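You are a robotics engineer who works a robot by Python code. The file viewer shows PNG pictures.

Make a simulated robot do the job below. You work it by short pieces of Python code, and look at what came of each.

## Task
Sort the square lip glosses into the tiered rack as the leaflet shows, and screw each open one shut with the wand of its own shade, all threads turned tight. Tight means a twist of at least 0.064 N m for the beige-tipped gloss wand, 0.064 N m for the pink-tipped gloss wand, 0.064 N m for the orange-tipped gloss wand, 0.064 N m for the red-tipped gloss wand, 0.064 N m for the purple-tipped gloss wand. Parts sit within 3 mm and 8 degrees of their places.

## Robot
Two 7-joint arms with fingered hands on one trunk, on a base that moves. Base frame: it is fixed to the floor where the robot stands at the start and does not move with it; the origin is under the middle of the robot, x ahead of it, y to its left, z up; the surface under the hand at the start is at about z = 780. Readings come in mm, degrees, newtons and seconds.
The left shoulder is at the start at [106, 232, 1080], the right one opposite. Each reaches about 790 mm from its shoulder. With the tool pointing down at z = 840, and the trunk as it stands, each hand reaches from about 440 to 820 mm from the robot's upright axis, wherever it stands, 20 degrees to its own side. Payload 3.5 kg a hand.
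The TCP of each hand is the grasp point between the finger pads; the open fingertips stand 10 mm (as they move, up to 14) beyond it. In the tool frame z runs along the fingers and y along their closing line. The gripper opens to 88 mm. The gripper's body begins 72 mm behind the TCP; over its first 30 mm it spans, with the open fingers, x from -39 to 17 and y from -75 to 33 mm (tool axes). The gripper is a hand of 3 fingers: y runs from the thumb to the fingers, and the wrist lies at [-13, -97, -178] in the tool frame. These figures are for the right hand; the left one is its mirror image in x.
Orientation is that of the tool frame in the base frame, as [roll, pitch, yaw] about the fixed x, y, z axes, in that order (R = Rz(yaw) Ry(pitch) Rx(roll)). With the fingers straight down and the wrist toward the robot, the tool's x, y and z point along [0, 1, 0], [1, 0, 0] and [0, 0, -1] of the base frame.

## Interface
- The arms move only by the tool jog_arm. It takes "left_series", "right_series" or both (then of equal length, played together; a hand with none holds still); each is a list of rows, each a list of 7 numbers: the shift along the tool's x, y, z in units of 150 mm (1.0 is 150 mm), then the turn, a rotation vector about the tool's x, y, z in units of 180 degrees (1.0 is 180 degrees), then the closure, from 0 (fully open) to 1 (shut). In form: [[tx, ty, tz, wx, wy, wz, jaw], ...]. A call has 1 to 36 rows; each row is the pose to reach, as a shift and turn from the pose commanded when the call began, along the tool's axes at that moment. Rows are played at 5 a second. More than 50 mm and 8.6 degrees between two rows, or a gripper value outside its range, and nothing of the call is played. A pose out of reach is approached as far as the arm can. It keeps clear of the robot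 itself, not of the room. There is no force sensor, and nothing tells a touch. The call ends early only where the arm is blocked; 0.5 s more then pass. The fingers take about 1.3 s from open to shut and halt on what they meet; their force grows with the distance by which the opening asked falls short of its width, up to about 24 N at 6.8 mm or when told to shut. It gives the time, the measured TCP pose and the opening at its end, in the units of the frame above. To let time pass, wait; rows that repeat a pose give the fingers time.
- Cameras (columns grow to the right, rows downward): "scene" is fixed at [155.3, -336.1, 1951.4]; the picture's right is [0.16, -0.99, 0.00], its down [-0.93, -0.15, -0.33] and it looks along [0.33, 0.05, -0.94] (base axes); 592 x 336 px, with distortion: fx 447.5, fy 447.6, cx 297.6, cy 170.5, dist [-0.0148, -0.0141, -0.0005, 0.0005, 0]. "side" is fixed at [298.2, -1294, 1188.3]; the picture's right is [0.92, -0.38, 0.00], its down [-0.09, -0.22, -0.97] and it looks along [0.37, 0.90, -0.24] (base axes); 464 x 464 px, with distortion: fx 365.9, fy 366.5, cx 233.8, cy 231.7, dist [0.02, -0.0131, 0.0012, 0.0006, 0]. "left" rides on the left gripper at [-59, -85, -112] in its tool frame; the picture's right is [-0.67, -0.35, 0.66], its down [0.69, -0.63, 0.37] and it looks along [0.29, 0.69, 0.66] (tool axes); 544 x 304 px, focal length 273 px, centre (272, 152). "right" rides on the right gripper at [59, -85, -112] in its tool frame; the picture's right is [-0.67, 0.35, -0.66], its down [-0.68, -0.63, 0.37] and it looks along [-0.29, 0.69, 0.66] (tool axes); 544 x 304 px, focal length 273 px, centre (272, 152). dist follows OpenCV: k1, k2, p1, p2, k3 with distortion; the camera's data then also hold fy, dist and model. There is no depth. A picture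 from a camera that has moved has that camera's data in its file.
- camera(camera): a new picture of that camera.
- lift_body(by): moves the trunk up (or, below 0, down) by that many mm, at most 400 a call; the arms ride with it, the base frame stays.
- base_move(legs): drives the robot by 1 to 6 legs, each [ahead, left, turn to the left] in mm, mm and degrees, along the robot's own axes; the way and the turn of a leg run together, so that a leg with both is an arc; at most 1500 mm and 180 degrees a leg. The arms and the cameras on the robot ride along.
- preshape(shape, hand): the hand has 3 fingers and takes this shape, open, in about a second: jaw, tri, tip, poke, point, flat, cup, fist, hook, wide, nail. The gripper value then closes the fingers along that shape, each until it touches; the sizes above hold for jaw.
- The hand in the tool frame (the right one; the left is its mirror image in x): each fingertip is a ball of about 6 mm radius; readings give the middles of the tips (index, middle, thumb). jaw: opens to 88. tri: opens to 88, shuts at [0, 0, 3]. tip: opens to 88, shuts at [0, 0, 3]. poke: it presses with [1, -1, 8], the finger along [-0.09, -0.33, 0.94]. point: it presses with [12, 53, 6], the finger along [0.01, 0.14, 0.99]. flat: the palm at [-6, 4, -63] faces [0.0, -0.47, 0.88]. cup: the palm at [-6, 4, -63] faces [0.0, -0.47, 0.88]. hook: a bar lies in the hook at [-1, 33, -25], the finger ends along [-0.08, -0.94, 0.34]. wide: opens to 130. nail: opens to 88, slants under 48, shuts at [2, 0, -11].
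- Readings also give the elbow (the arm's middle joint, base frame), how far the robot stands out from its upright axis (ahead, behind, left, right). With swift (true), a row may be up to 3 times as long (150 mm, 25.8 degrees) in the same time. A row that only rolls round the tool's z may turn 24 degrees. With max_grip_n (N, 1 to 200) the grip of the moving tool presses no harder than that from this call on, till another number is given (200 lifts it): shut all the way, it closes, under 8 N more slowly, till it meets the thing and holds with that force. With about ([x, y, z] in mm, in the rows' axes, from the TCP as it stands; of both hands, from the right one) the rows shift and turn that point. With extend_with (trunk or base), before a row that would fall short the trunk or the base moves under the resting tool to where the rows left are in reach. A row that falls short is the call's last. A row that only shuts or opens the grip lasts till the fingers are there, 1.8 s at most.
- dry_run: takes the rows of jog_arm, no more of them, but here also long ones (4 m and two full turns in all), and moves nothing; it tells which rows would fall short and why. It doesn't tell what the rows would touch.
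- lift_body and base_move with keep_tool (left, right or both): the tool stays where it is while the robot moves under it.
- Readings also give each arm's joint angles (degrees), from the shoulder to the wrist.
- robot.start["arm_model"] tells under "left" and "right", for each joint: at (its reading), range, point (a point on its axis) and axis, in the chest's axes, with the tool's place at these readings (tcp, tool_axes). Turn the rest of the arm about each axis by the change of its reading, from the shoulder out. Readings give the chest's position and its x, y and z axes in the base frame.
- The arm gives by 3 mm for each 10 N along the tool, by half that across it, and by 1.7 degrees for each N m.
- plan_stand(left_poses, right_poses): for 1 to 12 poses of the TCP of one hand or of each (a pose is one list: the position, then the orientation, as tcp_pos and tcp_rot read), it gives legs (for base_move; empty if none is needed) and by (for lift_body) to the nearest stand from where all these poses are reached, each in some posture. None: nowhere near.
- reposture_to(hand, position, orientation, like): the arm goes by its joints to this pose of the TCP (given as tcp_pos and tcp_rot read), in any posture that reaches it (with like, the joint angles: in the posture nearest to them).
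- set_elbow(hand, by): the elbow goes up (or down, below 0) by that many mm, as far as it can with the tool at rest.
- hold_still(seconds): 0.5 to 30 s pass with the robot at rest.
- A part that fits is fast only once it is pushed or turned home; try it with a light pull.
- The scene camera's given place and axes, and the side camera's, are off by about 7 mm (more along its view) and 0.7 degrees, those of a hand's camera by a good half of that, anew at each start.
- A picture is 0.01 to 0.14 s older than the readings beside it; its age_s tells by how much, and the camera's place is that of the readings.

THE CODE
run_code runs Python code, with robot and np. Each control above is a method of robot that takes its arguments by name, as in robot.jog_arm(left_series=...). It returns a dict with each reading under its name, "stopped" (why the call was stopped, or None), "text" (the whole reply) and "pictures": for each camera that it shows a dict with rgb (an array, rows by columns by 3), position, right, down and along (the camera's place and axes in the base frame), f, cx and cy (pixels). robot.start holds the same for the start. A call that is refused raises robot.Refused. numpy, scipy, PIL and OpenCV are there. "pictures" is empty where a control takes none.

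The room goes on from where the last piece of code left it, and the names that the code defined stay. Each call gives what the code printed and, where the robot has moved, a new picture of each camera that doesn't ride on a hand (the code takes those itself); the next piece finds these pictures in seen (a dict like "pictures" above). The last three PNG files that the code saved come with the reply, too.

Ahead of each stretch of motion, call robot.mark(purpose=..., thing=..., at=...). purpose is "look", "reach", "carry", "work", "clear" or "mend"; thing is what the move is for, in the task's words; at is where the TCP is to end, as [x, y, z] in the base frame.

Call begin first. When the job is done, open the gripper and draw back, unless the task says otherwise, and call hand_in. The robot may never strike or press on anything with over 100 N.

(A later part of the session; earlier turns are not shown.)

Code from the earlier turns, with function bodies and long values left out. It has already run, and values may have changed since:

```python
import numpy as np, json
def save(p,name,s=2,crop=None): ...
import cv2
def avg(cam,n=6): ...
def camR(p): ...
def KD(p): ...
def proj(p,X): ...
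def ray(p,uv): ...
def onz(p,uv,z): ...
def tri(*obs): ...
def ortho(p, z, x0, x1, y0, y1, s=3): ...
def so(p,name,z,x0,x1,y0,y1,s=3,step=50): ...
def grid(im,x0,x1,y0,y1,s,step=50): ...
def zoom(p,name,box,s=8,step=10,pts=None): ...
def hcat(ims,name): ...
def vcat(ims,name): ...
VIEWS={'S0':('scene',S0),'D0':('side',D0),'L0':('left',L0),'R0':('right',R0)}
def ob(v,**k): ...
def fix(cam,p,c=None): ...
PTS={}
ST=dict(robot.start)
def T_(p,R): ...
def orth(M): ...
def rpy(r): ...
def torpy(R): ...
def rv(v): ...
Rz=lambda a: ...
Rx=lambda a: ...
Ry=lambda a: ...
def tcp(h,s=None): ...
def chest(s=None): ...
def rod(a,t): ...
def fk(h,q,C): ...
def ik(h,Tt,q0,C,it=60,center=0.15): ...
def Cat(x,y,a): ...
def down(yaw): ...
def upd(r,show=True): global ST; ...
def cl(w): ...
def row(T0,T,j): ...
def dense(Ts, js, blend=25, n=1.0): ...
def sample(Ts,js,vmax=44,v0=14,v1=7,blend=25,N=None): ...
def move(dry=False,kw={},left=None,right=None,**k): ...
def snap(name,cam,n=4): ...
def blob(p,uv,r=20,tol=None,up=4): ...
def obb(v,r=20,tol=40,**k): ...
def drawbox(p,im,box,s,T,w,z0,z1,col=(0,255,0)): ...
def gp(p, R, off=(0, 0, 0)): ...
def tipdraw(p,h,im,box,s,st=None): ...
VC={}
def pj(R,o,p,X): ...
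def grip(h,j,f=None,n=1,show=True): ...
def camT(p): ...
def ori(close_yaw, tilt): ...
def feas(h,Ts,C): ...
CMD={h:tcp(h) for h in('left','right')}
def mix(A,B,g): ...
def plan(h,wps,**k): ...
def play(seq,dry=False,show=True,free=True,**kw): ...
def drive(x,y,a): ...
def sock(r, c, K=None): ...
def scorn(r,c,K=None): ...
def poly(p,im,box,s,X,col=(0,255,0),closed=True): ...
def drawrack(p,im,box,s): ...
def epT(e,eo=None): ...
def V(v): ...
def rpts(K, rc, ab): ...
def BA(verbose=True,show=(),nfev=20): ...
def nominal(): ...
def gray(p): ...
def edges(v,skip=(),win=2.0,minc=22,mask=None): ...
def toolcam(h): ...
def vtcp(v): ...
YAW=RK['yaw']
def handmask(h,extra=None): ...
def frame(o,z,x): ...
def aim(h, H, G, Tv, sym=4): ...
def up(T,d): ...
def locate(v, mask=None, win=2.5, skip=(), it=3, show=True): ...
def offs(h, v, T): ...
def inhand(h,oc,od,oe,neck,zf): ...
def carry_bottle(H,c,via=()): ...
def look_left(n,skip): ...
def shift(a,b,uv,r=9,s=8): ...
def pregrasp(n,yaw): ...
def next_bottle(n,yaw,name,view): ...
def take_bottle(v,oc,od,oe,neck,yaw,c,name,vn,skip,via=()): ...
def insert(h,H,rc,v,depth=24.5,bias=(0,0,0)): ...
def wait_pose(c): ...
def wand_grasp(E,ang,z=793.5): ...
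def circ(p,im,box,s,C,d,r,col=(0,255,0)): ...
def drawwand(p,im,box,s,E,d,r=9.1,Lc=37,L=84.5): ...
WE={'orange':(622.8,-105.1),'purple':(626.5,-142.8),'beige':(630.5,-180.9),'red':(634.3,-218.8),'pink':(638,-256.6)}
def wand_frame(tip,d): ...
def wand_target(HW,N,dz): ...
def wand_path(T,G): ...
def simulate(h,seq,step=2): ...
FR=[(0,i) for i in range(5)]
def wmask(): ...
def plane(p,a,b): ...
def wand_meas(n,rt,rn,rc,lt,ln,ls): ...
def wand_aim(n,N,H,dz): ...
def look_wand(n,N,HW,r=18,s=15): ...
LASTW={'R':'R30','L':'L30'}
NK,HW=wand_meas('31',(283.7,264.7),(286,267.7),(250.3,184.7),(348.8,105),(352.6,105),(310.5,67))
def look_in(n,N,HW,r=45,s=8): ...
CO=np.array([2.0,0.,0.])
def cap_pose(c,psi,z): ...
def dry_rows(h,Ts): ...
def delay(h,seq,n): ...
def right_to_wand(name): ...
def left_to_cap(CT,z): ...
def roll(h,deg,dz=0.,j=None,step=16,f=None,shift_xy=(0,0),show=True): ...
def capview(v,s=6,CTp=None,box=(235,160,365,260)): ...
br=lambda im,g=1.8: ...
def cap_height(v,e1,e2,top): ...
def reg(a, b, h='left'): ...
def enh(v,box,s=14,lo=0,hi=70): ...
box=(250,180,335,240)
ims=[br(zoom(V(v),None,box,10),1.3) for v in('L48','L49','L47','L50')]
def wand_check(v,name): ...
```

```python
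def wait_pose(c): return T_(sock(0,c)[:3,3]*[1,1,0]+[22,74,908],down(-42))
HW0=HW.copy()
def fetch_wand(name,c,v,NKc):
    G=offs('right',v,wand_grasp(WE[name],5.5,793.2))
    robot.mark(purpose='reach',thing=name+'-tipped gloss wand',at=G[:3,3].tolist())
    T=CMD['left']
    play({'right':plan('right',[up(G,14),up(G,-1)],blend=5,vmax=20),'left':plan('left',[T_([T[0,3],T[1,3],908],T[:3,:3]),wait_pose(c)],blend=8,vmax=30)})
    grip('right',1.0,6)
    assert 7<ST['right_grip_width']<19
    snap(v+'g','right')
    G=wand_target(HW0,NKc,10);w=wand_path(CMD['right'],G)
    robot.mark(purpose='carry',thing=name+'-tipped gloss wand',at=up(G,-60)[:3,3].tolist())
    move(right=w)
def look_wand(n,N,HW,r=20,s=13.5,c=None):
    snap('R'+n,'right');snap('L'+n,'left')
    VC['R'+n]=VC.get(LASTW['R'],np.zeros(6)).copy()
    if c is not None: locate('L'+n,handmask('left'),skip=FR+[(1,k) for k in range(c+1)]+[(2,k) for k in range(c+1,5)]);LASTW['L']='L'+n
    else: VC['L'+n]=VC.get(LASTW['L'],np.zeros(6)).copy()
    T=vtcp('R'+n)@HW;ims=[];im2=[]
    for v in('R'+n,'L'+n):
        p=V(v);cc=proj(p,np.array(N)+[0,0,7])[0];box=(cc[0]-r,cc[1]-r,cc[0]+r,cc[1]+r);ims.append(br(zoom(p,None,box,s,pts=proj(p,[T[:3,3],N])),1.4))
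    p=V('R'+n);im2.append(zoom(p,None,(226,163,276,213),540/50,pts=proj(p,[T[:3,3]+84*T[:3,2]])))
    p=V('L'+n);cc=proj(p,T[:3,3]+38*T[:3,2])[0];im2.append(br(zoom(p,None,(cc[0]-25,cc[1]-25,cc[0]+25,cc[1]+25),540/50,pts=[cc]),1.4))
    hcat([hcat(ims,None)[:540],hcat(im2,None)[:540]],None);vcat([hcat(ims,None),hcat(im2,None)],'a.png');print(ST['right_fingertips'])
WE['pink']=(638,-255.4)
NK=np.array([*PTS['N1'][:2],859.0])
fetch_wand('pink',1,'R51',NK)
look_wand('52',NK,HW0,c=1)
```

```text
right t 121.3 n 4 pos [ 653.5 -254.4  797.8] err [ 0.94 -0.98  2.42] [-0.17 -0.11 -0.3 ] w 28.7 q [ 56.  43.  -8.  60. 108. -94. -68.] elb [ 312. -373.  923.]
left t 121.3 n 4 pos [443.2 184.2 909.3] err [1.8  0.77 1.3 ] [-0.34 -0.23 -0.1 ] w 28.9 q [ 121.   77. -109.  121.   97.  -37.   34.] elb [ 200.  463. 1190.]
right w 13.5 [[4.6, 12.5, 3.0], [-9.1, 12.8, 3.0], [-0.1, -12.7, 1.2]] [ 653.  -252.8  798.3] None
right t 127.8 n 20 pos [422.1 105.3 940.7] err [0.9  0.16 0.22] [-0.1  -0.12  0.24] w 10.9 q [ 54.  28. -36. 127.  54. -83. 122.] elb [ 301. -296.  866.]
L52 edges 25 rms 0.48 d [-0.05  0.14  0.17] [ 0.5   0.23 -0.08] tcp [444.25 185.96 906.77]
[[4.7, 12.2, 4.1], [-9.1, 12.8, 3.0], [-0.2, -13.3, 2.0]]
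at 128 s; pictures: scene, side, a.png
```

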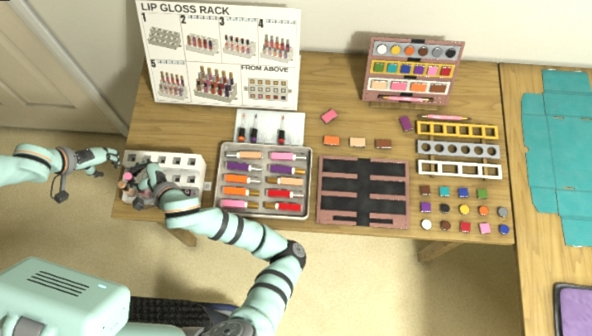

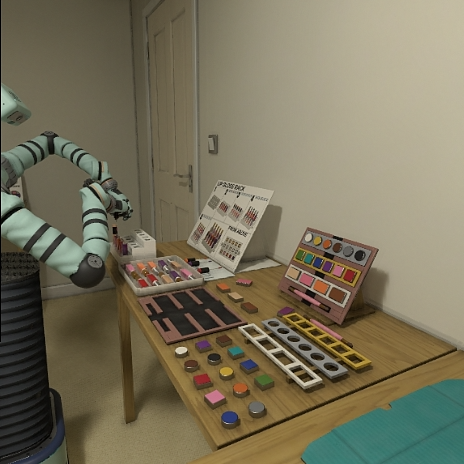

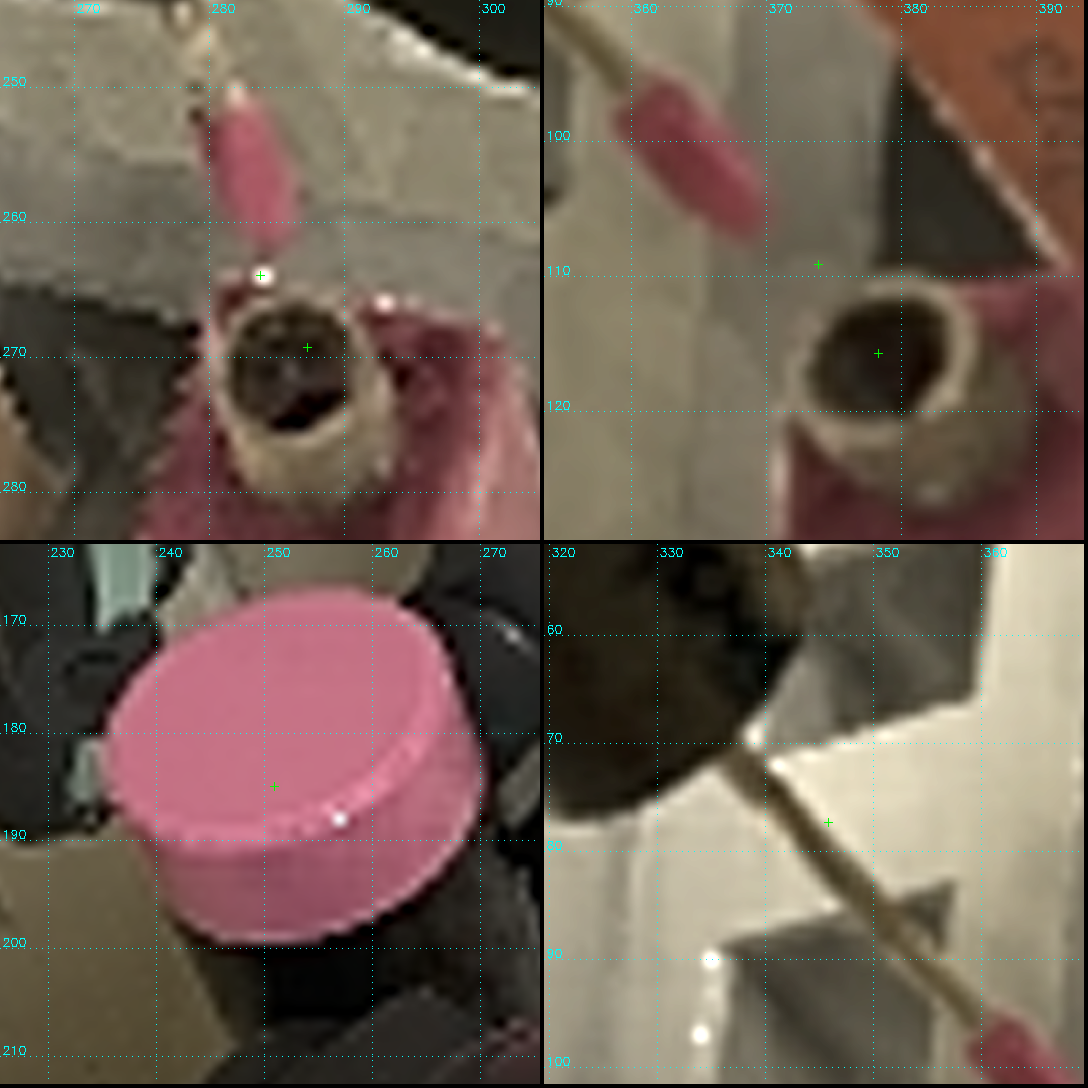

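```python
NK,HW=wand_meas('52',(285,262),(286,270.7),(251.2,179),(370,107),(378.3,116.1),(337.5,71.5))
G=wand_aim('52',NK,HW,4);print(G[:3,3]-CMD['right'][:3,3])
move(right=[G],kw=dict(free=False))
def look_tip(n,N,HW,r=14,s=18):
    snap('R'+n,'right');snap('L'+n,'left')
    VC['R'+n]=VC.get(LASTW['R'],np.zeros(6)).copy();VC['L'+n]=VC.get(LASTW['L'],np.zeros(6)).copy()
    T=vtcp('R'+n)@HW;ims=[]
    for v in('R'+n,'L'+n):
        p=V(v);cc=proj(p,np.array(N)+[0,0,4])[0];box=(cc[0]-r,cc[1]-r,cc[0]+r,cc[1]+r);ims.append(br(zoom(p,None,box,s,pts=proj(p,[T[:3,3],N])),1.4))
    hcat(ims,'a.png')
look_tip('53',NK,HW)
```

```text
neck [418.65 110.05 859.29] [0.6, 0.6] tip-neck [ 1.26 -1.18 11.06] [0.5, 0.5] dir [-0.32 -0.25] tip in hand [-57.7    2.34  39.43] top px [[252.33 180.38]] top in hand [14.17  0.17 -4.  ]
[-1.66  0.88 -7.07]
right t 128.6 n 1 pos [421.1 104.9 933.8] err [ 1.34 -1.16  0.34] [-0.22  0.28 -0.19] w 10.9 q [ 53.  27. -36. 127.  52. -83. 122.] elb [ 299. -294.  862.]
at 129 s; pictures: scene, side, a.png
```

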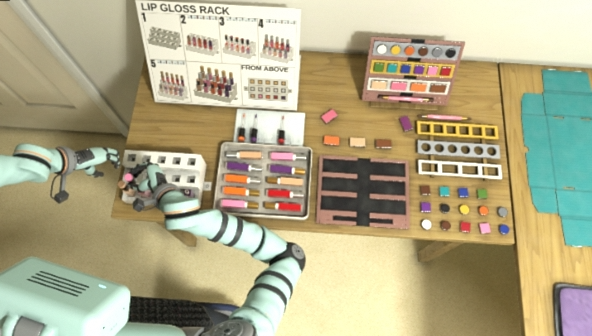

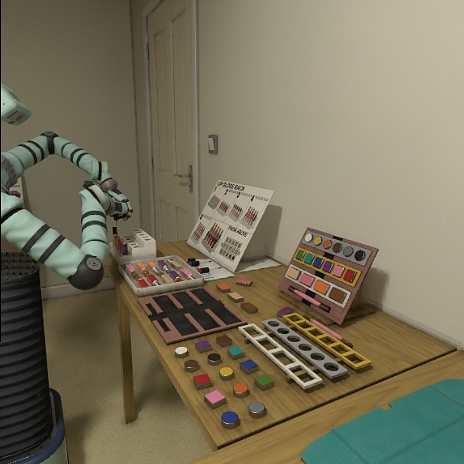

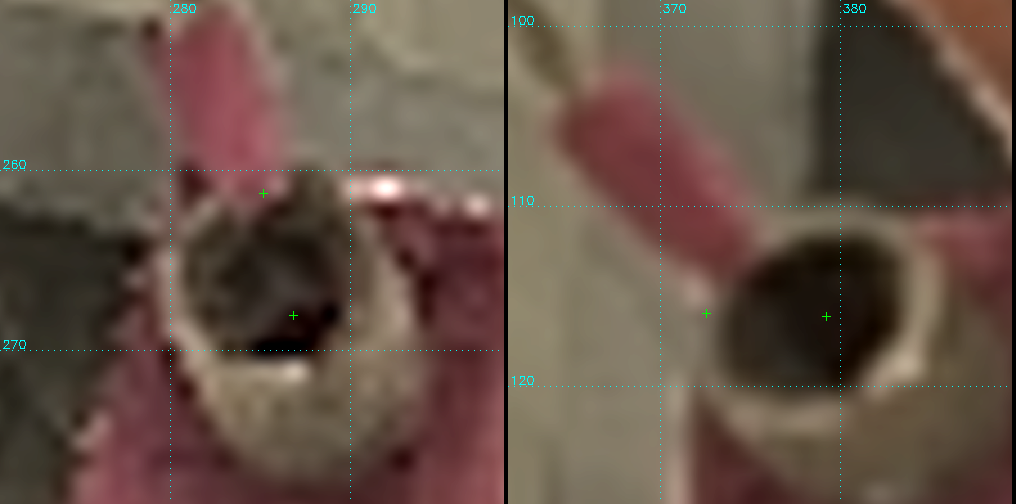

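```python
def wand_in(n,rt,rn,lt,ln,name):
    R,L=V('R'+n),V('L'+n);N,_=tri((R,rn),(L,ln));Tp,_=tri((R,rt),(L,lt));d=Tp-N;print('tip-neck',d,N)
    G=up(CMD['right'],[-d[0],-d[1]-.3,-(d[2]-2)])
    move(right=[G,up(G,-18)],vmax=7,v0=2,v1=4,blend=1,kw=dict(free=False))
    snap('R'+n+'b','right');sh=shift('R'+n,'R'+n+'b',(252,188),17,8);print('cap shift',sh)
    if np.abs(sh[0]).max()>2:
        look_in(n+'c',N,HW);return N
    move(right=[up(CMD['right'],[0,-.5,-34.5])],vmax=10,v0=4,v1=2,kw=dict(free=False))
    snap('R'+n+'c','right');print('cap shift',shift('R'+n,'R'+n+'c',(252,188),17,8))
    robot.mark(purpose='clear',thing=name+'-tipped gloss wand',at=up(CMD['right'],[0,-60,60])[:3,3].tolist())
    grip('right',cl(31))
    look_in(n+'d',N,HW,r=40,s=7);return N
NK=wand_in('53',(285,262),(285.2,265.8),(375.2,113.7),(378.3,116.1),'pink')
```

```text
tip-neck [ 0.96 -0.18  3.37] [418.7  110.99 861.16]
right t 129.7 n 4 pos [419.7 105.4 913.5] err [ 0.89 -0.54 -0.59] [-0.22  0.28 -0.19] w 11.1 q [ 50.  27. -38. 127.  48. -79. 120.] elb [ 285. -299.  850.]
cap shift (array([ 0, -1]), 0.98)
right t 131.0 n 5 pos [418.2 105.5 879.2] err [-0.61  0.06 -0.39] [-0.23  0.28 -0.09] w 11.2 q [ 45.  27. -40. 124.  43. -73. 116.] elb [ 268. -305.  834.]
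cap shift (array([ 0, -1]), 0.95)
right w 29.2 [[4.7, 20.5, 3.7], [-9.1, 22.3, 3.9], [0.0, -21.7, 3.4]] [418.2 105.4 879.2] None
tip-neck [  0.09  -0.15 -51.63] [[4.7, 20.5, 3.7], [-9.1, 22.3, 3.9], [0.0, -21.7, 3.4]]
at 132 s; pictures: scene, side, a.png
```

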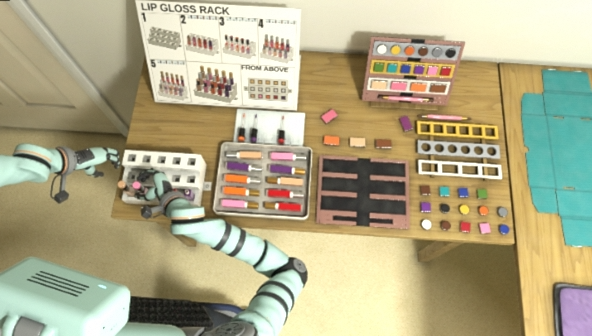

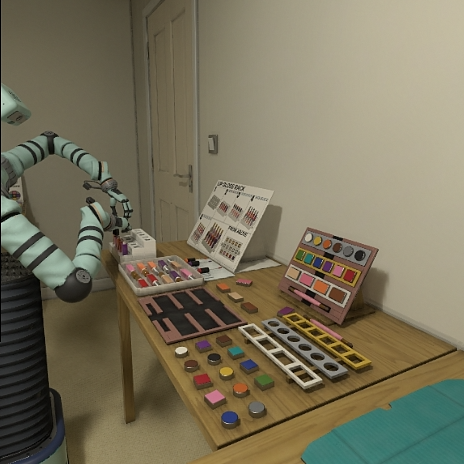

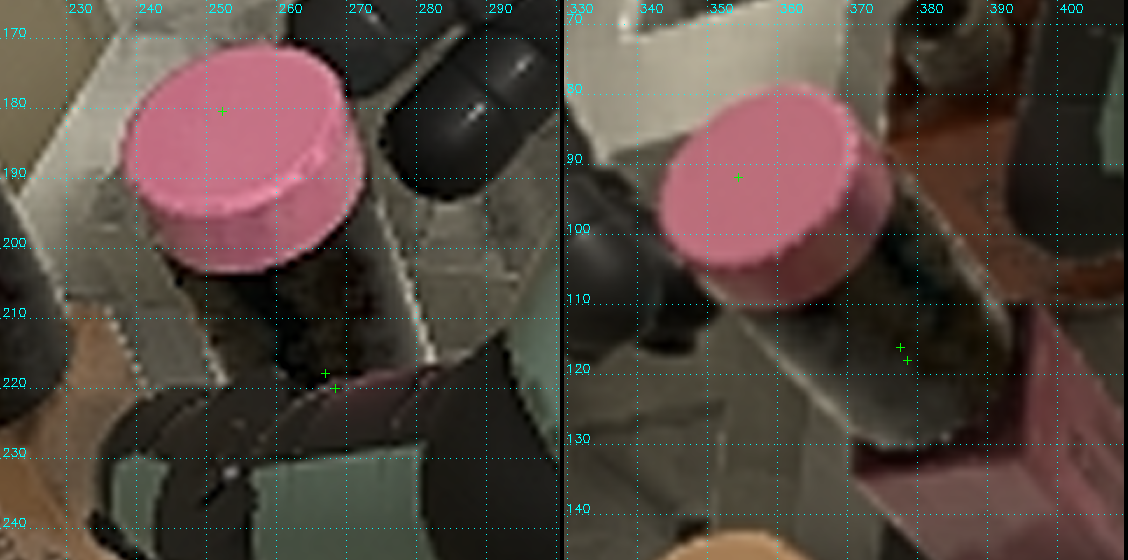

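```python
CT,e=tri((V('R53d'),(253.6,183)),(V('L53d'),(357.5,91.3)));print(CT,e,sock(0,1)[:3,3])
def cap_axis(CT,c): return np.array([*(0.5*CT[:2]+0.5*sock(0,c)[:2,3]),CT[2]])
def test_range(CA,hi,lo):
    Ts=[up(CMD['left'],14)]+[cap_pose(CA,a,920) for a in np.linspace(-30,hi,6)]+[cap_pose(CA,a,884) for a in np.linspace(hi,lo,14)]+[cap_pose(CA,a,884) for a in np.linspace(lo,hi,10)]
    return dry_rows('left',Ts)[:200]
CA=cap_axis(CT,1)
for hi,lo in((65,-150),(65,-160),(75,-150)): print(hi,lo,test_range(CA,hi,lo))
```

```text
[418.35 110.24 892.41] [0.2, 0.2] [419.4  109.43 813.33]
65 -150 every row is in reach
left fingertips at the last pose, as now bent (base frame): [[433.0, 125.0, 880.0], [421.0, 131.0, 880.0], [411.0, 90.0, 880.0]]
65 -160 every row is in reach
left fingertips at the last pose, as now bent (base frame): [[433.0, 125.0, 880.0], [421.0, 131.0, 880.0], [411.0, 90.0, 880.0]]
75 -150 every row is in reach
left fingertips at the last pose, as now bent (base frame): [[430.0, 127.0, 880.0], [417.0, 131.0, 880.0], [415.0, 89.0, 880.0]]
at 132 s; pictures: scene, side
```

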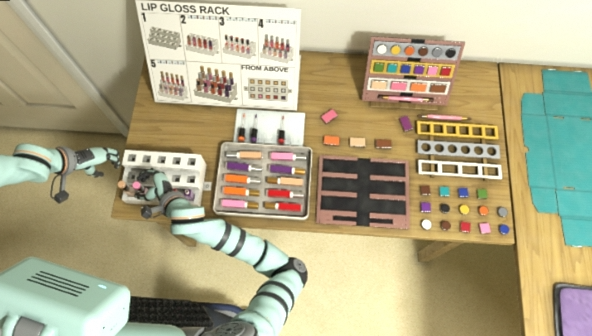

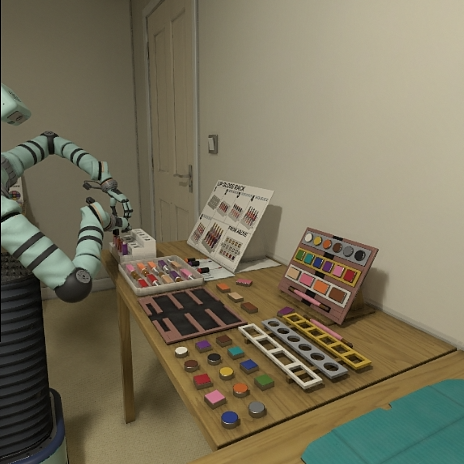

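```python
PS0=65
def left_to_cap(CA,z):
    T=CMD['left']
    return plan('left',[T_([T[0,3]-3,T[1,3]-10,max(T[2,3],920)],T[:3,:3]),(cap_pose(CA,PS0-8,918),cl(29)),cap_pose(CA,PS0,905),cap_pose(CA,PS0,z)],blend=15)
def go_cap(CA,name,right_seq):
    seq={'right':right_seq,'left':delay('left',left_to_cap(CA,CA[2]-7.5),4)}
    robot.mark(purpose='reach',thing=name+'-tipped gloss wand',at=[float(CA[0]),float(CA[1]),float(CA[2]-7.5)])
    play(seq)
go_cap(CA,'pink',right_to_wand('orange'))
CB=(245,175,345,245)
a=capview('L54',8,CT,box=CB);print((vtcp('L54')@np.append(CO,1))[:3],CA)
hcat([br(a,1.3)],'a.png')
```

```text
right t 137.8 n 21 pos [ 635.3 -101.2  823.4] err [-1.21  1.07 -0.67] [ 0.17  0.12 -0.22] w 29.2 q [ 65.  44. -33.  75. 103. -76. -49.] elb [ 336. -353.  948.]
left t 137.8 n 21 pos [421.1 108.7 884.5] err [ 0.41 -0.29 -0.41] [ 0.  -0.  -0.1] w 29.7 q [ 147.   25. -128.  109.  130.  -80.  173.] elb [ 269.  197. 1278.]
L54 edges 57 rms 0.6 d [-0.2   0.04 -0.21] [-0.23 -0.15  0.01] tcp [421.76 110.38 884.59]
[419.94 111.22 884.58] [418.88 109.84 892.41]
at 138 s; pictures: scene, side, a.png
```

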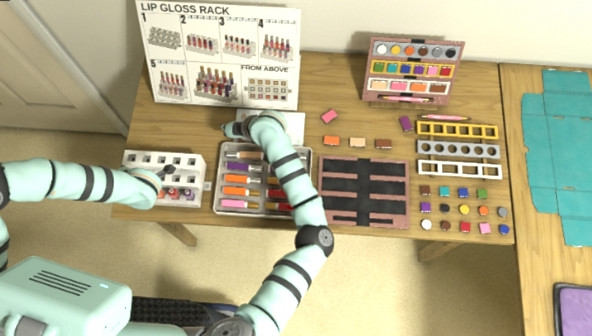

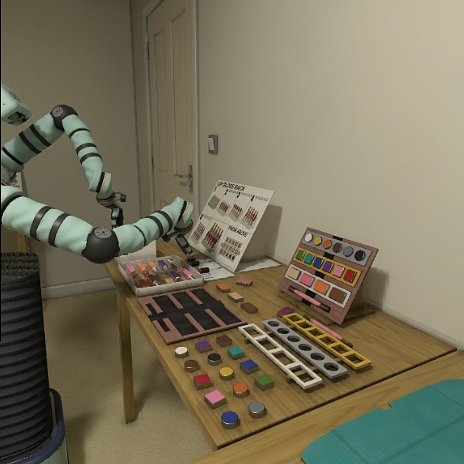

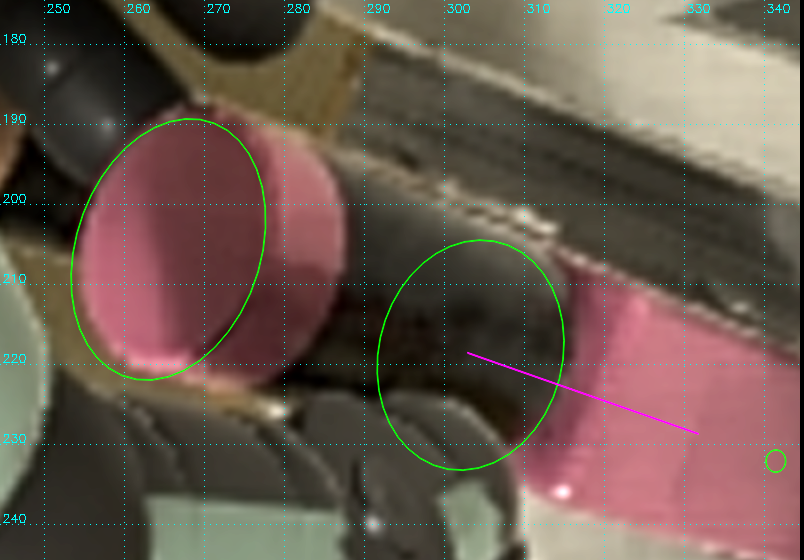

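```python
def stroke(v,deg=215,f=8,dz=1.5,back=True,dzb=-0.8):
    grip('left',1.0,f,show=False);snap(v+'a','left')
    roll('left',deg,dz=dz);snap(v+'b','left');print('thumb shift',shift(v+'a',v+'b',(296,224),7))
    if back:
        grip('left',cl(26),show=False);roll('left',-deg,dz=dzb,step=22)
robot.mark(purpose='work',thing='pink-tipped gloss wand',at=CMD['left'][:3,3].tolist())
stroke('L55',dz=2.0,dzb=-1)
b=capview('L56',8,box=CB)
stroke('L57',dz=1.3,dzb=-0.8)
c=capview('L58',8,box=CB)
hcat([br(b,1.3),br(c,1.3)],'a.png')
```

```text
t 142.9 axis at [419.7  110.87 882.6 ] err [ 0.72  1.1  -0.21] [-0.1   0.17  0.12] w 11.7 [[-5.6, 9.1, 2.9], [10.8, 11.1, 2.9], [0.5, -12.0, 1.9]] q [ 127.   40. -125.   84.  -40.   87.   31.] None
thumb shift (array([-1, -2]), 0.85)
t 146.8 axis at [417.29 109.45 882.21] err [-1.69 -0.32 -1.61] [0.13 0.27 0.02] w 25.5 [[-6.8, 19.1, 2.5], [9.9, 19.5, 3.2], [0.0, -18.9, 2.6]] q [ 149.   22. -131.  109.  131.  -76.  170.] None
L56 edges 56 rms 0.68 d [-0.19  0.08 -0.22] [ 0.23 -0.15  1.12] tcp [419.86 110.76 882.29]
t 151.6 axis at [417.7  109.77 882.3 ] err [-1.28  0.   -0.21] [-0.14  0.04  0.02] w 11.6 [[-5.0, 12.2, 2.8], [9.1, 9.7, 2.8], [0.1, -11.9, 2.3]] q [ 128.   40. -125.   85.  -40.   86.   31.] None
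thumb shift (array([-1,  0]), 0.83)
t 155.4 axis at [418.39 111.15 883.41] err [-0.59  1.38  0.09] [-0.1   0.27 -0.07] w 24.9 [[-5.4, 18.2, 3.4], [9.3, 19.1, 3.9], [0.2, -19.5, 2.6]] q [ 150.   22. -132.  109.  131.  -75.  170.] None
L58 edges 58 rms 0.6 d [-0.05  0.1  -0.4 ] [ 0.31 -0.8   0.41] tcp [421.27 109.89 882.11]
at 155 s; pictures: scene, side, a.png
```

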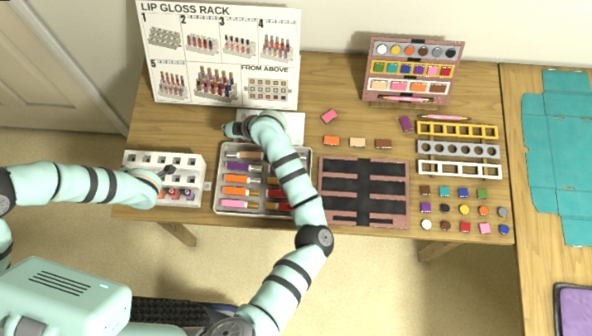

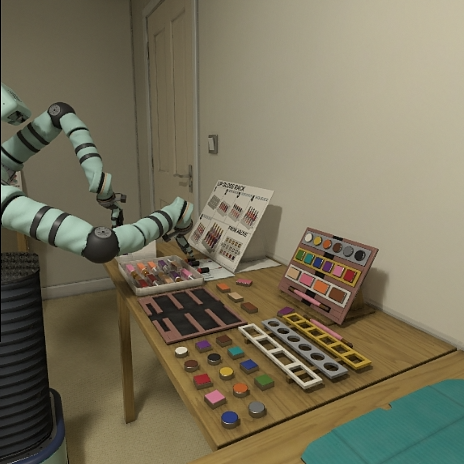

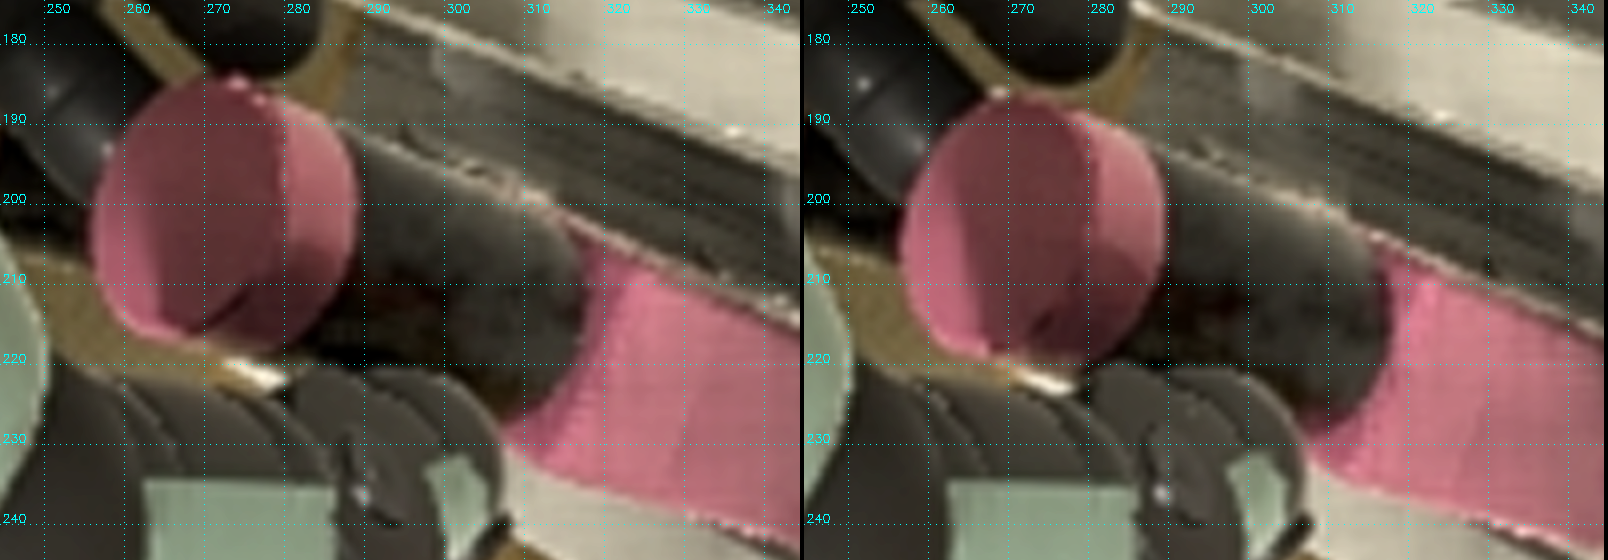

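```python
def thumb_uv(v):
    rgb=VIEWS[v][1]['rgb'].astype(float);sub=rgb[170:250,286:315];g=(sub[...,1]-sub[...,0]>8)&(sub[...,1]>45)&(sub[...,1]>sub[...,2])
    n,lab,st,ce=cv2.connectedComponentsWithStats(g.astype(np.uint8))
    k=[i for i in range(1,n) if 25<st[i,4]<200 and st[i,0]>0]
    if not k: return None
    i=max(k,key=lambda i:st[i,4]);return ce[i]+[286,170]
def thumb_xy(v):
    u=thumb_uv(v)
    return None if u is None else onz(toolcam('left'),u,-3)[:2].round(2)
for v in('L37','L38','L40','L41','L43','L44','L45','L48','L49','L55a','L55b','L57a','L57b'): print(v,thumb_xy(v))
grip('left',1.0,14);snap('L59','left');print(0,thumb_xy('L59'));tot=0;ims=[zoom(V('L59'),None,(250,170,340,250),4,0)]
for i,d in enumerate((55,30,30,30,30,30)):
    roll('left',d,dz=d/360*2,step=15,show=False);tot+=d;v='L59_%d'%i;snap(v,'left');print(tot,thumb_xy(v),ST['left_fingertips'],(tcp('left')-CMD['left'])[:3,3]);ims.append(br(zoom(V(v),None,(250,170,340,250),4,0),1.3))
    if ST['left_fingertips'][2][0]<-6: break
vcat([hcat(ims[:4],None)]+([hcat(ims[4:],None)] if len(ims)>4 else []),'a.png')
```

```text
L37 [ -5.92 -22.  ]
L38 None
L40 [ -5.82 -19.05]
L41 None
L43 [ -6.35 -18.67]
L44 None
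L45 None
L48 [ -6.56 -19.52]
L49 [-18.83  -3.89]
L55a None
L55b None
L57a None
L57b None
left w 12.8 [[-5.3, 10.9, 3.1], [10.5, 10.2, 3.7], [0.0, -11.8, 1.4]] [419.9 110.1 883.6] None
0 None
55 [ -6.3  -19.63] [[-5.3, 10.9, 3.1], [9.8, 9.1, 3.9], [0.0, -11.8, 1.4]] [-0.23  0.71 -0.  ]
85 [ -6.32 -19.53] [[-5.3, 10.9, 3.1], [9.8, 9.1, 3.9], [0.0, -11.8, 1.4]] [ 0.21  2.41 -1.03]
115 None [[-4.3, 10.9, 2.3], [10.4, 10.0, 3.9], [0.0, -11.8, 1.4]] [-0.05  1.42  0.53]
145 None [[-4.3, 11.4, 2.9], [10.2, 8.7, 2.8], [-2.1, -12.0, 2.1]] [0.09 0.58 0.2 ]
175 None [[-4.3, 11.4, 2.9], [10.2, 8.7, 2.8], [-4.6, -11.3, 1.6]] [ 0.8  -0.05 -0.83]
205 None [[-5.6, 5.6, 1.0], [10.0, 10.8, 4.2], [-3.5, -8.3, 1.6]] [-1.19  0.6  -0.87]
at 164 s; pictures: scene, side, a.png
```

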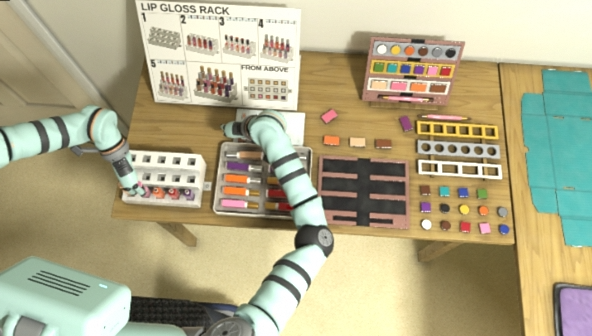

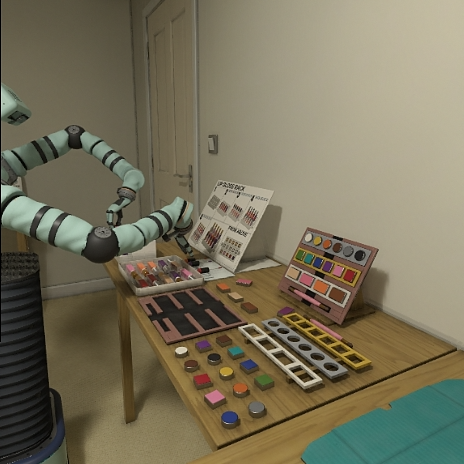

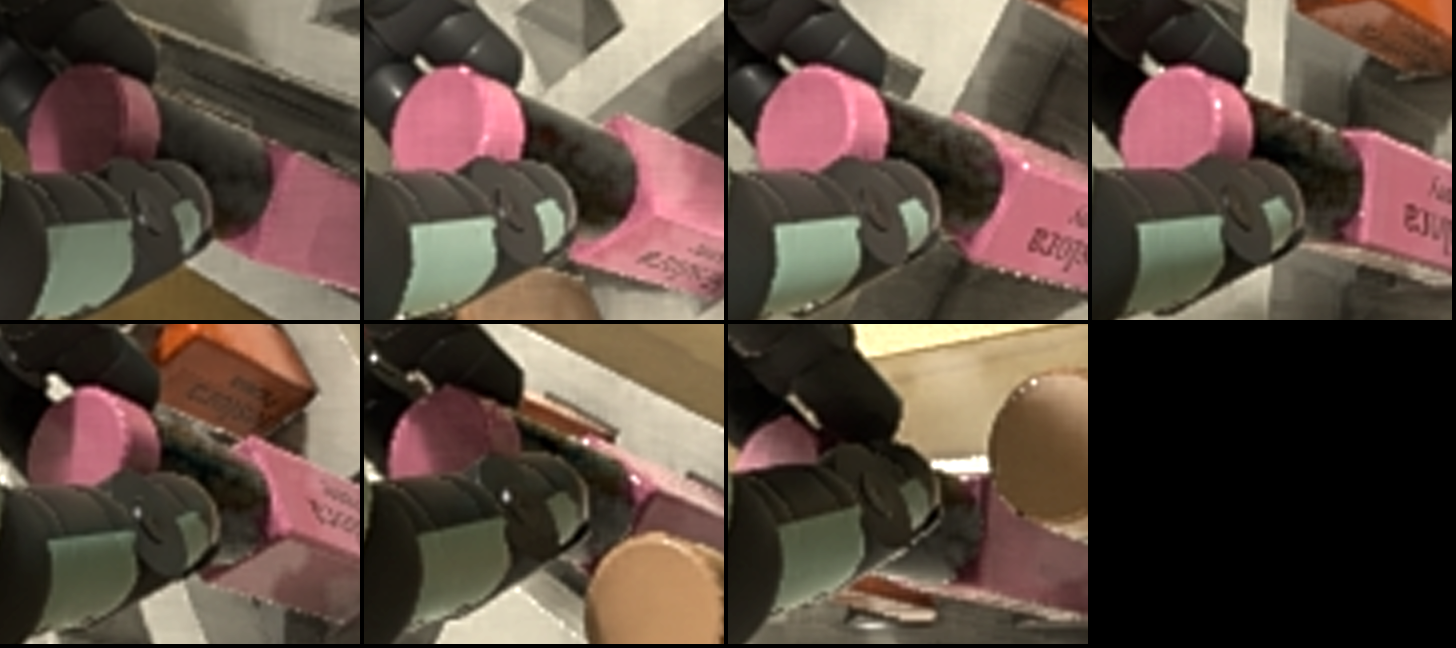

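```python
snap('L60','left',10)
grip('left',cl(27))
snap('L61','left',10);locate('L61',handmask('left'),skip=FR)
print(reg('L60','L61'))
hcat([br(zoom(V(v),None,(245,165,355,250),7),1.5) for v in('L60','L61')],'a.png')
```

```text
left w 27.2 [[-5.4, 18.6, 2.2], [10.5, 18.5, 3.2], [0.0, -19.5, 1.5]] [417.  111.5 880.8] None
L61 edges 18 rms 0.74 d [ 0.02  0.07 -0.04] [ 0.47 -0.16  0.01] tcp [418.33 111.02 879.82]
(array([ 0.07, -0.01,  0.05,  0.92, -0.01, -0.16]), 199, 0.23677096237149442)
at 165 s; pictures: scene, side, a.png
```

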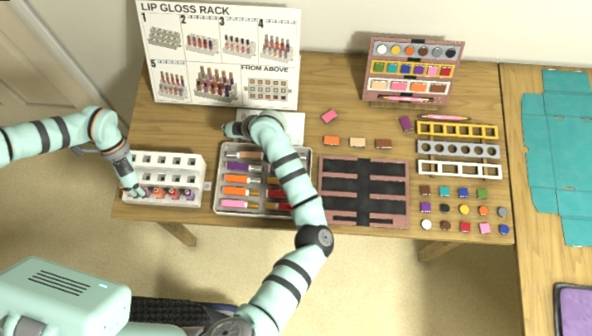

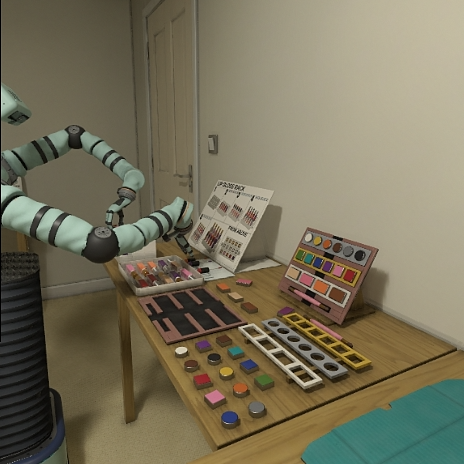

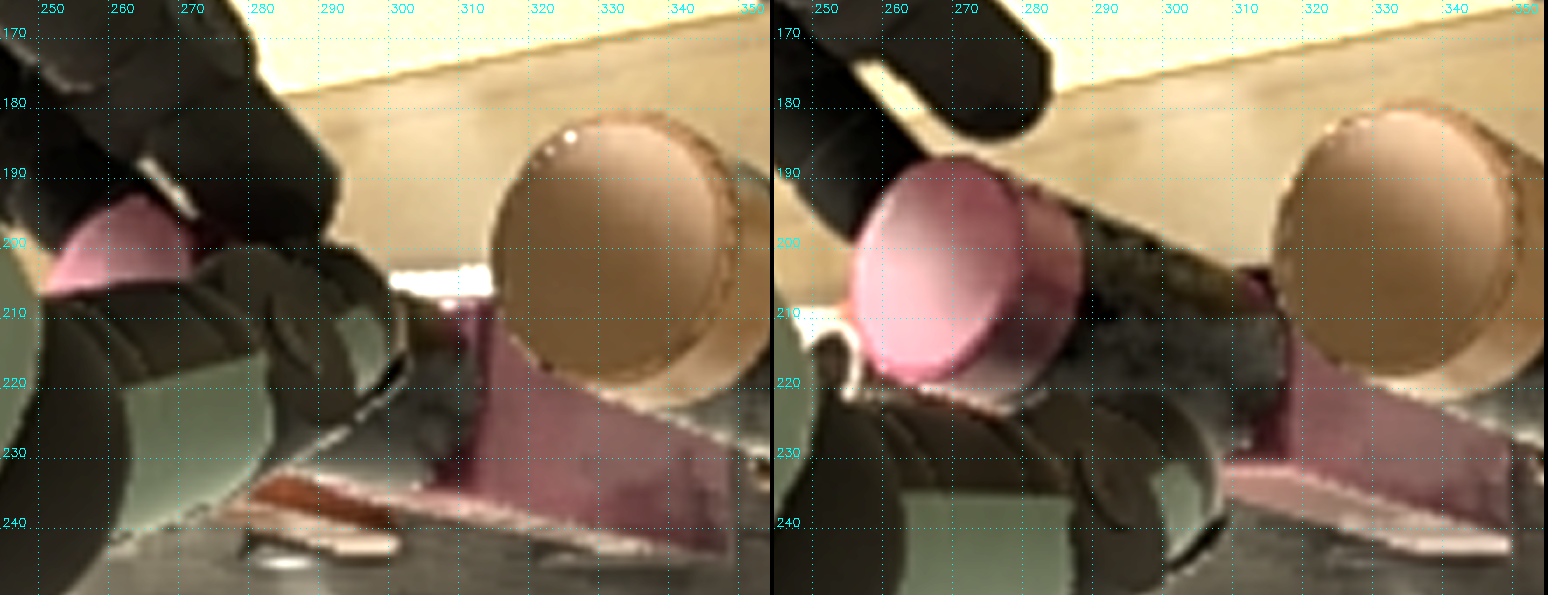

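```python
SO=np.array([2.3,0.,2.0]);STILT=78
def side_pose(c,az,back=0.,z=873.5):
    # az: azimuth (rack frame) from the cap toward the hand
    return gp([c[0],c[1],z],ori(az+YAW+90,STILT),SO+[0,0,back])
def side_path(c,az):
    T=CMD['left'];S=side_pose(c,az);A=up(T,22)
    B=T_(S[:3,3]+[-12,0,48],down(az+YAW+90)@Ry(15))
    return [(A,cl(30)),B,up(side_pose(c,az,38),14),side_pose(c,az,22),S]
C1=sock(0,1)[:3,3];C0_=sock(0,0)[:3,3]
w=side_path(C1,-135)
w2=w+[side_pose(C1,a) for a in(-150,-165,-178)]+[side_pose(C1,-178,35),side_pose(C0_,-183,35),side_pose(C0_,-183)]+[side_pose(C0_,a) for a in(-200,-215,-230)]
print(ST['left_joint angles'],ST['left_elbow'])
simulate('left',plan('left',w2),5)
r=move(left=w2,dry=True)
```

```text
[129.4, 41.8, -127.7, 87.7, -32.6, 78.4, 38.7] [298.3, 308.5, 1215.1]
[418. 111. 899.] [ 125.   46. -118.   87.  -42.   82.   46.] 0.0 elb [ 299.  332. 1200.] wr [ 498.  166. 1077.]
[413. 110. 910.] [ 131.   59. -119.  108.  -41.   44.   94.] 0.0 elb [ 257.  385. 1227.] wr [ 426.  195. 1094.]
[409. 108. 916.] [ 158.   44. -145.  126.  -16.   -4.  136.] 30.0 elb [ 214.  292. 1326.] wr [ 341.  161. 1104.]
[402.  99. 912.] [ 163.   24. -141.  135.   52.  -48.  123.] 0.0 elb [ 208.  180. 1334.] wr [ 272.   93. 1067.]
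[395.  81. 895.] [ 155.   -4. -130.  128.   90. -101.  129.] 0.1 elb [ 227.   54. 1243.] wr [214.  15. 958.]
[417. 109. 872.] [ 130.   19. -145.  138.   40. -127.  125.] 2.1 elb [ 321.  202. 1186.] wr [224. 146. 921.]
[413. 150. 872.] [ 122.   61. -145.  134.  -52.  -71.   94.] 63.6 elb [ 259.  415. 1182.] wr [281. 262. 940.]
[414. 151. 872.] [ 111.   72. -135.  114. -116.  -56.  135.] 0.1 elb [ 226.  462. 1146.] wr [354. 339. 921.]
[414. 151. 872.] [ 106.   74. -128.  113. -124.  -54.  140.] 0.0 elb [ 218.  472. 1133.] wr [360. 340. 921.]
37 rows; left hand would fall short: row 19, 27 (row 19: the arm would meet the robot's body; short by 2.0 mm and 4.0 degrees; another posture of the arm reaches the last pose; with extend_with the robot looks for a place from which the rows are in reach)
left fingertips at the last pose, as now bent (base frame): [[401.0, 136.0, 865.0], [404.0, 134.0, 880.0], [429.0, 164.0, 871.0]]
at 165 s; pictures: scene, side
```

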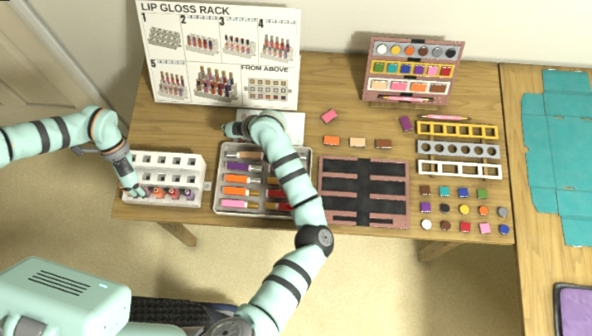

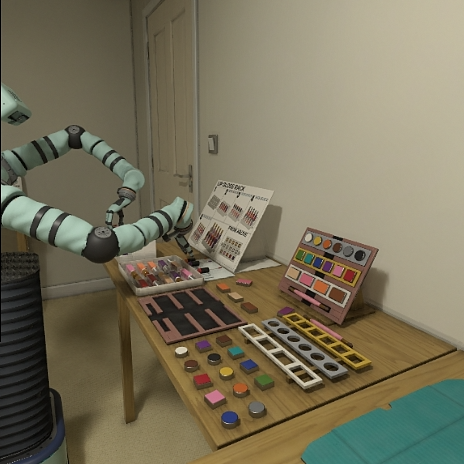

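```python
def side_pose(c,az,back=0.,z=876.5,tilt=50):
    return gp([c[0],c[1],z],ori(az-90+YAW,-tilt),SO+[0,0,back])
T=CMD['left']
A=(up(T,22),cl(30));Bp=cap_pose(C0_+[0,10,0],-10,915)
w=[A,Bp,up(side_pose(C0_,115,20,874,65),10),side_pose(C0_,115,0,874,65)]
w2=w+[side_pose(C0_,a,0,874,65) for a in(100,85,70)]+[up(side_pose(C0_,80,10,874,60),28),up(side_pose(C1,102,10),25),side_pose(C1,102)]+[side_pose(C1,a) for a in(90,75,60)]
simulate('left',plan('left',w2),4)
r=move(left=w2,dry=True)
```

```text
[418. 112. 899.] [ 125.   46. -118.   87.  -43.   83.   46.] 0.0 elb [ 299.  332. 1200.] wr [ 499.  166. 1077.]
[417. 122. 907.] [ 124.   58. -115.  100.  -40.   60.   79.] 0.0 elb [ 269.  387. 1203.] wr [ 461.  209. 1085.]
[416. 133. 909.] [ 132.   65. -123.  113.  -43.   33.  122.] 0.0 elb [ 235.  412. 1227.] wr [ 408.  231. 1087.]
[416. 145. 912.] [ 155.   53. -145.  125.  -15.   -1.  145.] 53.3 elb [ 210.  338. 1311.] wr [ 353.  196. 1107.]
[415. 156. 915.] [ 156.   52. -145.  131.   57.  -30.  118.] 9.0 elb [ 209.  333. 1315.] wr [ 323.  187. 1095.]
[412. 161. 907.] [ 121.   79. -114.  140.   47.  -51.  137.] 0.0 elb [ 194.  470. 1188.] wr [ 293.  236. 1053.]
[408. 164. 899.] [ 71.  84. -75. 142.  21. -57. 165.] 25.6 elb [ 151.  517. 1073.] wr [267. 268. 987.]
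[415. 150. 877.] [ 44.  77. -51. 133.  12. -28. 149.] 0.0 elb [121. 520. 998.] wr [284. 291. 941.]
[416. 156. 901.] [ 85.  86. -91. 123.  25.   7. 125.] 0.0 elb [ 159.  512. 1103.] wr [341. 329. 976.]
[419. 110. 880.] [ 62.  70. -61. 137.  38. -57. 142.] 0.0 elb [ 186.  493. 1009.] wr [291. 227. 985.]
[419. 109. 880.] [ 104.   75. -109.  121.   71.    0.   79.] 0.0 elb [ 218.  472. 1134.] wr [363. 274. 984.]
[419. 109. 880.] [ 120.   66. -130.  114.   43.   22.   98.] 0.0 elb [ 245.  431. 1180.] wr [392. 281. 984.]
44 rows; left hand would fall short: row 13, 14, 15, 16, 17, 18, 19, 20, 21, 22, 23, 24, 25, 28, 29, 30, 31, 32, 33 (row 13: joint 5, 7 at its end (1 is at the shoulder); short by 2.0 mm and 8.0 degrees; another posture of the arm reaches the last pose; with extend_with the robot looks for a place from which the rows are in reach)
left fingertips at the last pose, as now bent (base frame): [[434.0, 97.0, 881.0], [438.0, 106.0, 869.0], [400.0, 117.0, 878.0]]
at 165 s; pictures: scene, side
```

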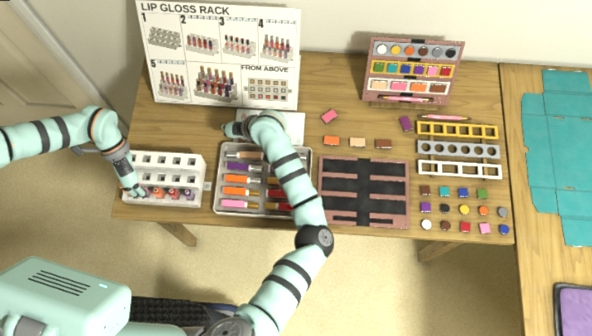

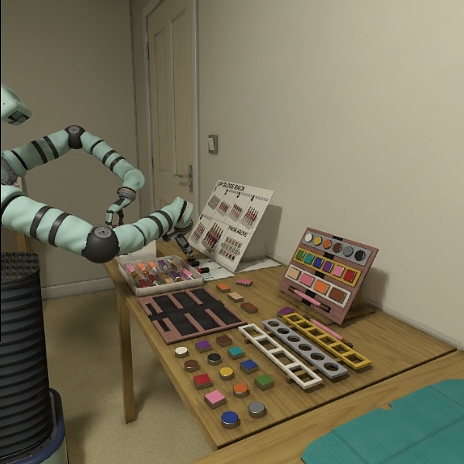

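```python
def trial(a0,t0,a1,t1,psi):
    w=[(up(CMD['left'],22),cl(30)),cap_pose(C0_+[0,10,0],psi,915),up(side_pose(C0_,a0,20,874,t0),10),side_pose(C0_,a0,0,874,t0)]
    w+=[side_pose(C0_,a0-d,0,874,t0) for d in(15,30,45)]+[up(side_pose(C0_,a0-35,10,874,t0-5),28),up(side_pose(C1,a1,10,876.5,t1),25),side_pose(C1,a1,0,876.5,t1)]+[side_pose(C1,a1-d,0,876.5,t1) for d in(15,30,40)]
    seq=plan('left',w);idx=np.unique(np.linspace(0,len(seq)-1,min(len(seq),36)).round().astype(int))
    t=robot.dry_run(left_series=[row(CMD['left'],*seq[i]) for i in idx])['text'];print((a0,t0,a1,t1,psi),len(seq),t[:170].split('\n')[0])
for a in[(85,60,90,48,-40),(70,60,90,48,-60),(70,60,80,45,-80),(60,65,90,48,-90),(90,55,95,48,10),(80,60,90,48,30),(50,65,75,45,-90)]: trial(*a)
```

```text
(85, 60, 90, 48, -40) 42 left hand would fall short: row 28, 29, 30, 31, 32 (row 28: joint 5, 7 at its end (1 is at the shoulder); short by 5.0 mm and 5.0 degrees; another posture of the arm reac
(70, 60, 90, 48, -60) 42 every row is in reach
(70, 60, 80, 45, -80) 39 every row is in reach
(60, 65, 90, 48, -90) 41 every row is in reach
(90, 55, 95, 48, 10) 46 left hand would fall short: row 13, 14, 15, 16, 17, 18, 19, 20, 21, 22, 29, 30, 31, 32 (row 13: joint 5, 7 at its end (1 is at the shoulder); short by 1.0 mm and 7.0 degr
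(80, 60, 90, 48, 30) 51 left hand would fall short: row 12, 13, 14, 15, 16, 17, 18, 19, 20, 21, 22, 30, 31, 32, 33 (row 12: joint 5, 7 at its end (1 is at the shoulder); short by 3.0 mm and 15.0
(50, 65, 75, 45, -90) 40 every row is in reach
at 165 s; pictures: scene, side
```

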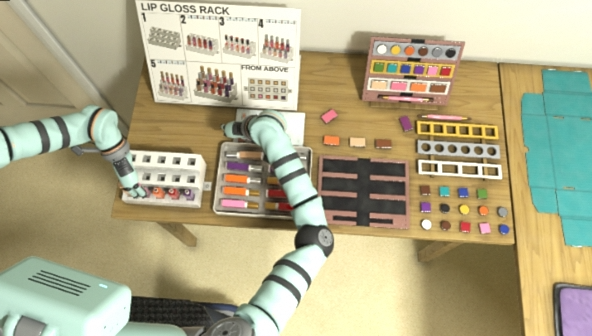

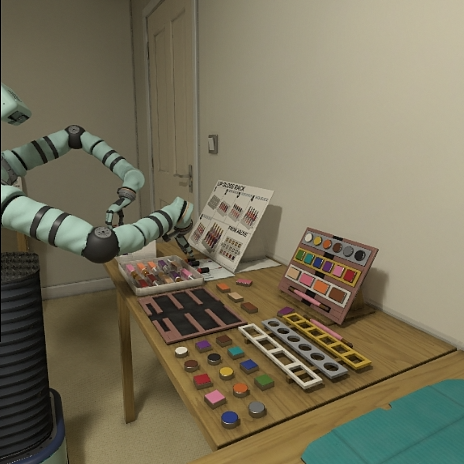

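```python
CB0=np.array([416.3,149.8,0])
w=[(up(CMD['left'],22),cl(32)),cap_pose(C0_+[0,10,0],-60,915),up(side_pose(CB0,70,20,874,60),10),side_pose(CB0,70,0,874,60)]
robot.mark(purpose='reach',thing='beige-tipped gloss wand',at=w[-1][:3,3].tolist())
move(left=w,blend=15)
snap('L62','left',8);locate('L62',handmask('left'),skip=FR);p=V('L62');box=(235,140,345,270);b=br(zoom(p,None,box,6),1.2);drawwand(p,b,box,6,[416.3,149.8,887],[0,0,-1],8.9,35,84);tipdraw(toolcam('left'),'left',b,box,6,dict(ST,left_tcp_pos=[0,0,0],left_tcp_rot=[0,0,0]))
hcat([b,zoom(p,None,(0,0,544,304),1.8,0)],'a.png');print((vtcp('L62')@np.append(SO,1))[:3])
```

```text
left t 170.8 n 23 pos [415.5 150.6 875.9] err [-0.95  0.24 -1.09] [0.05 0.19 0.28] w 32.7 q [  95.   81. -106.  118.   27.   17.  114.] elb [ 184.  500. 1116.]
L62 edges 42 rms 0.39 d [-0.11  0.12  0.13] [ 0.29  0.5  -0.24] tcp [416.62 151.62 875.57]
[416.46 151.06 872.58]
at 171 s; pictures: scene, side, a.png
```

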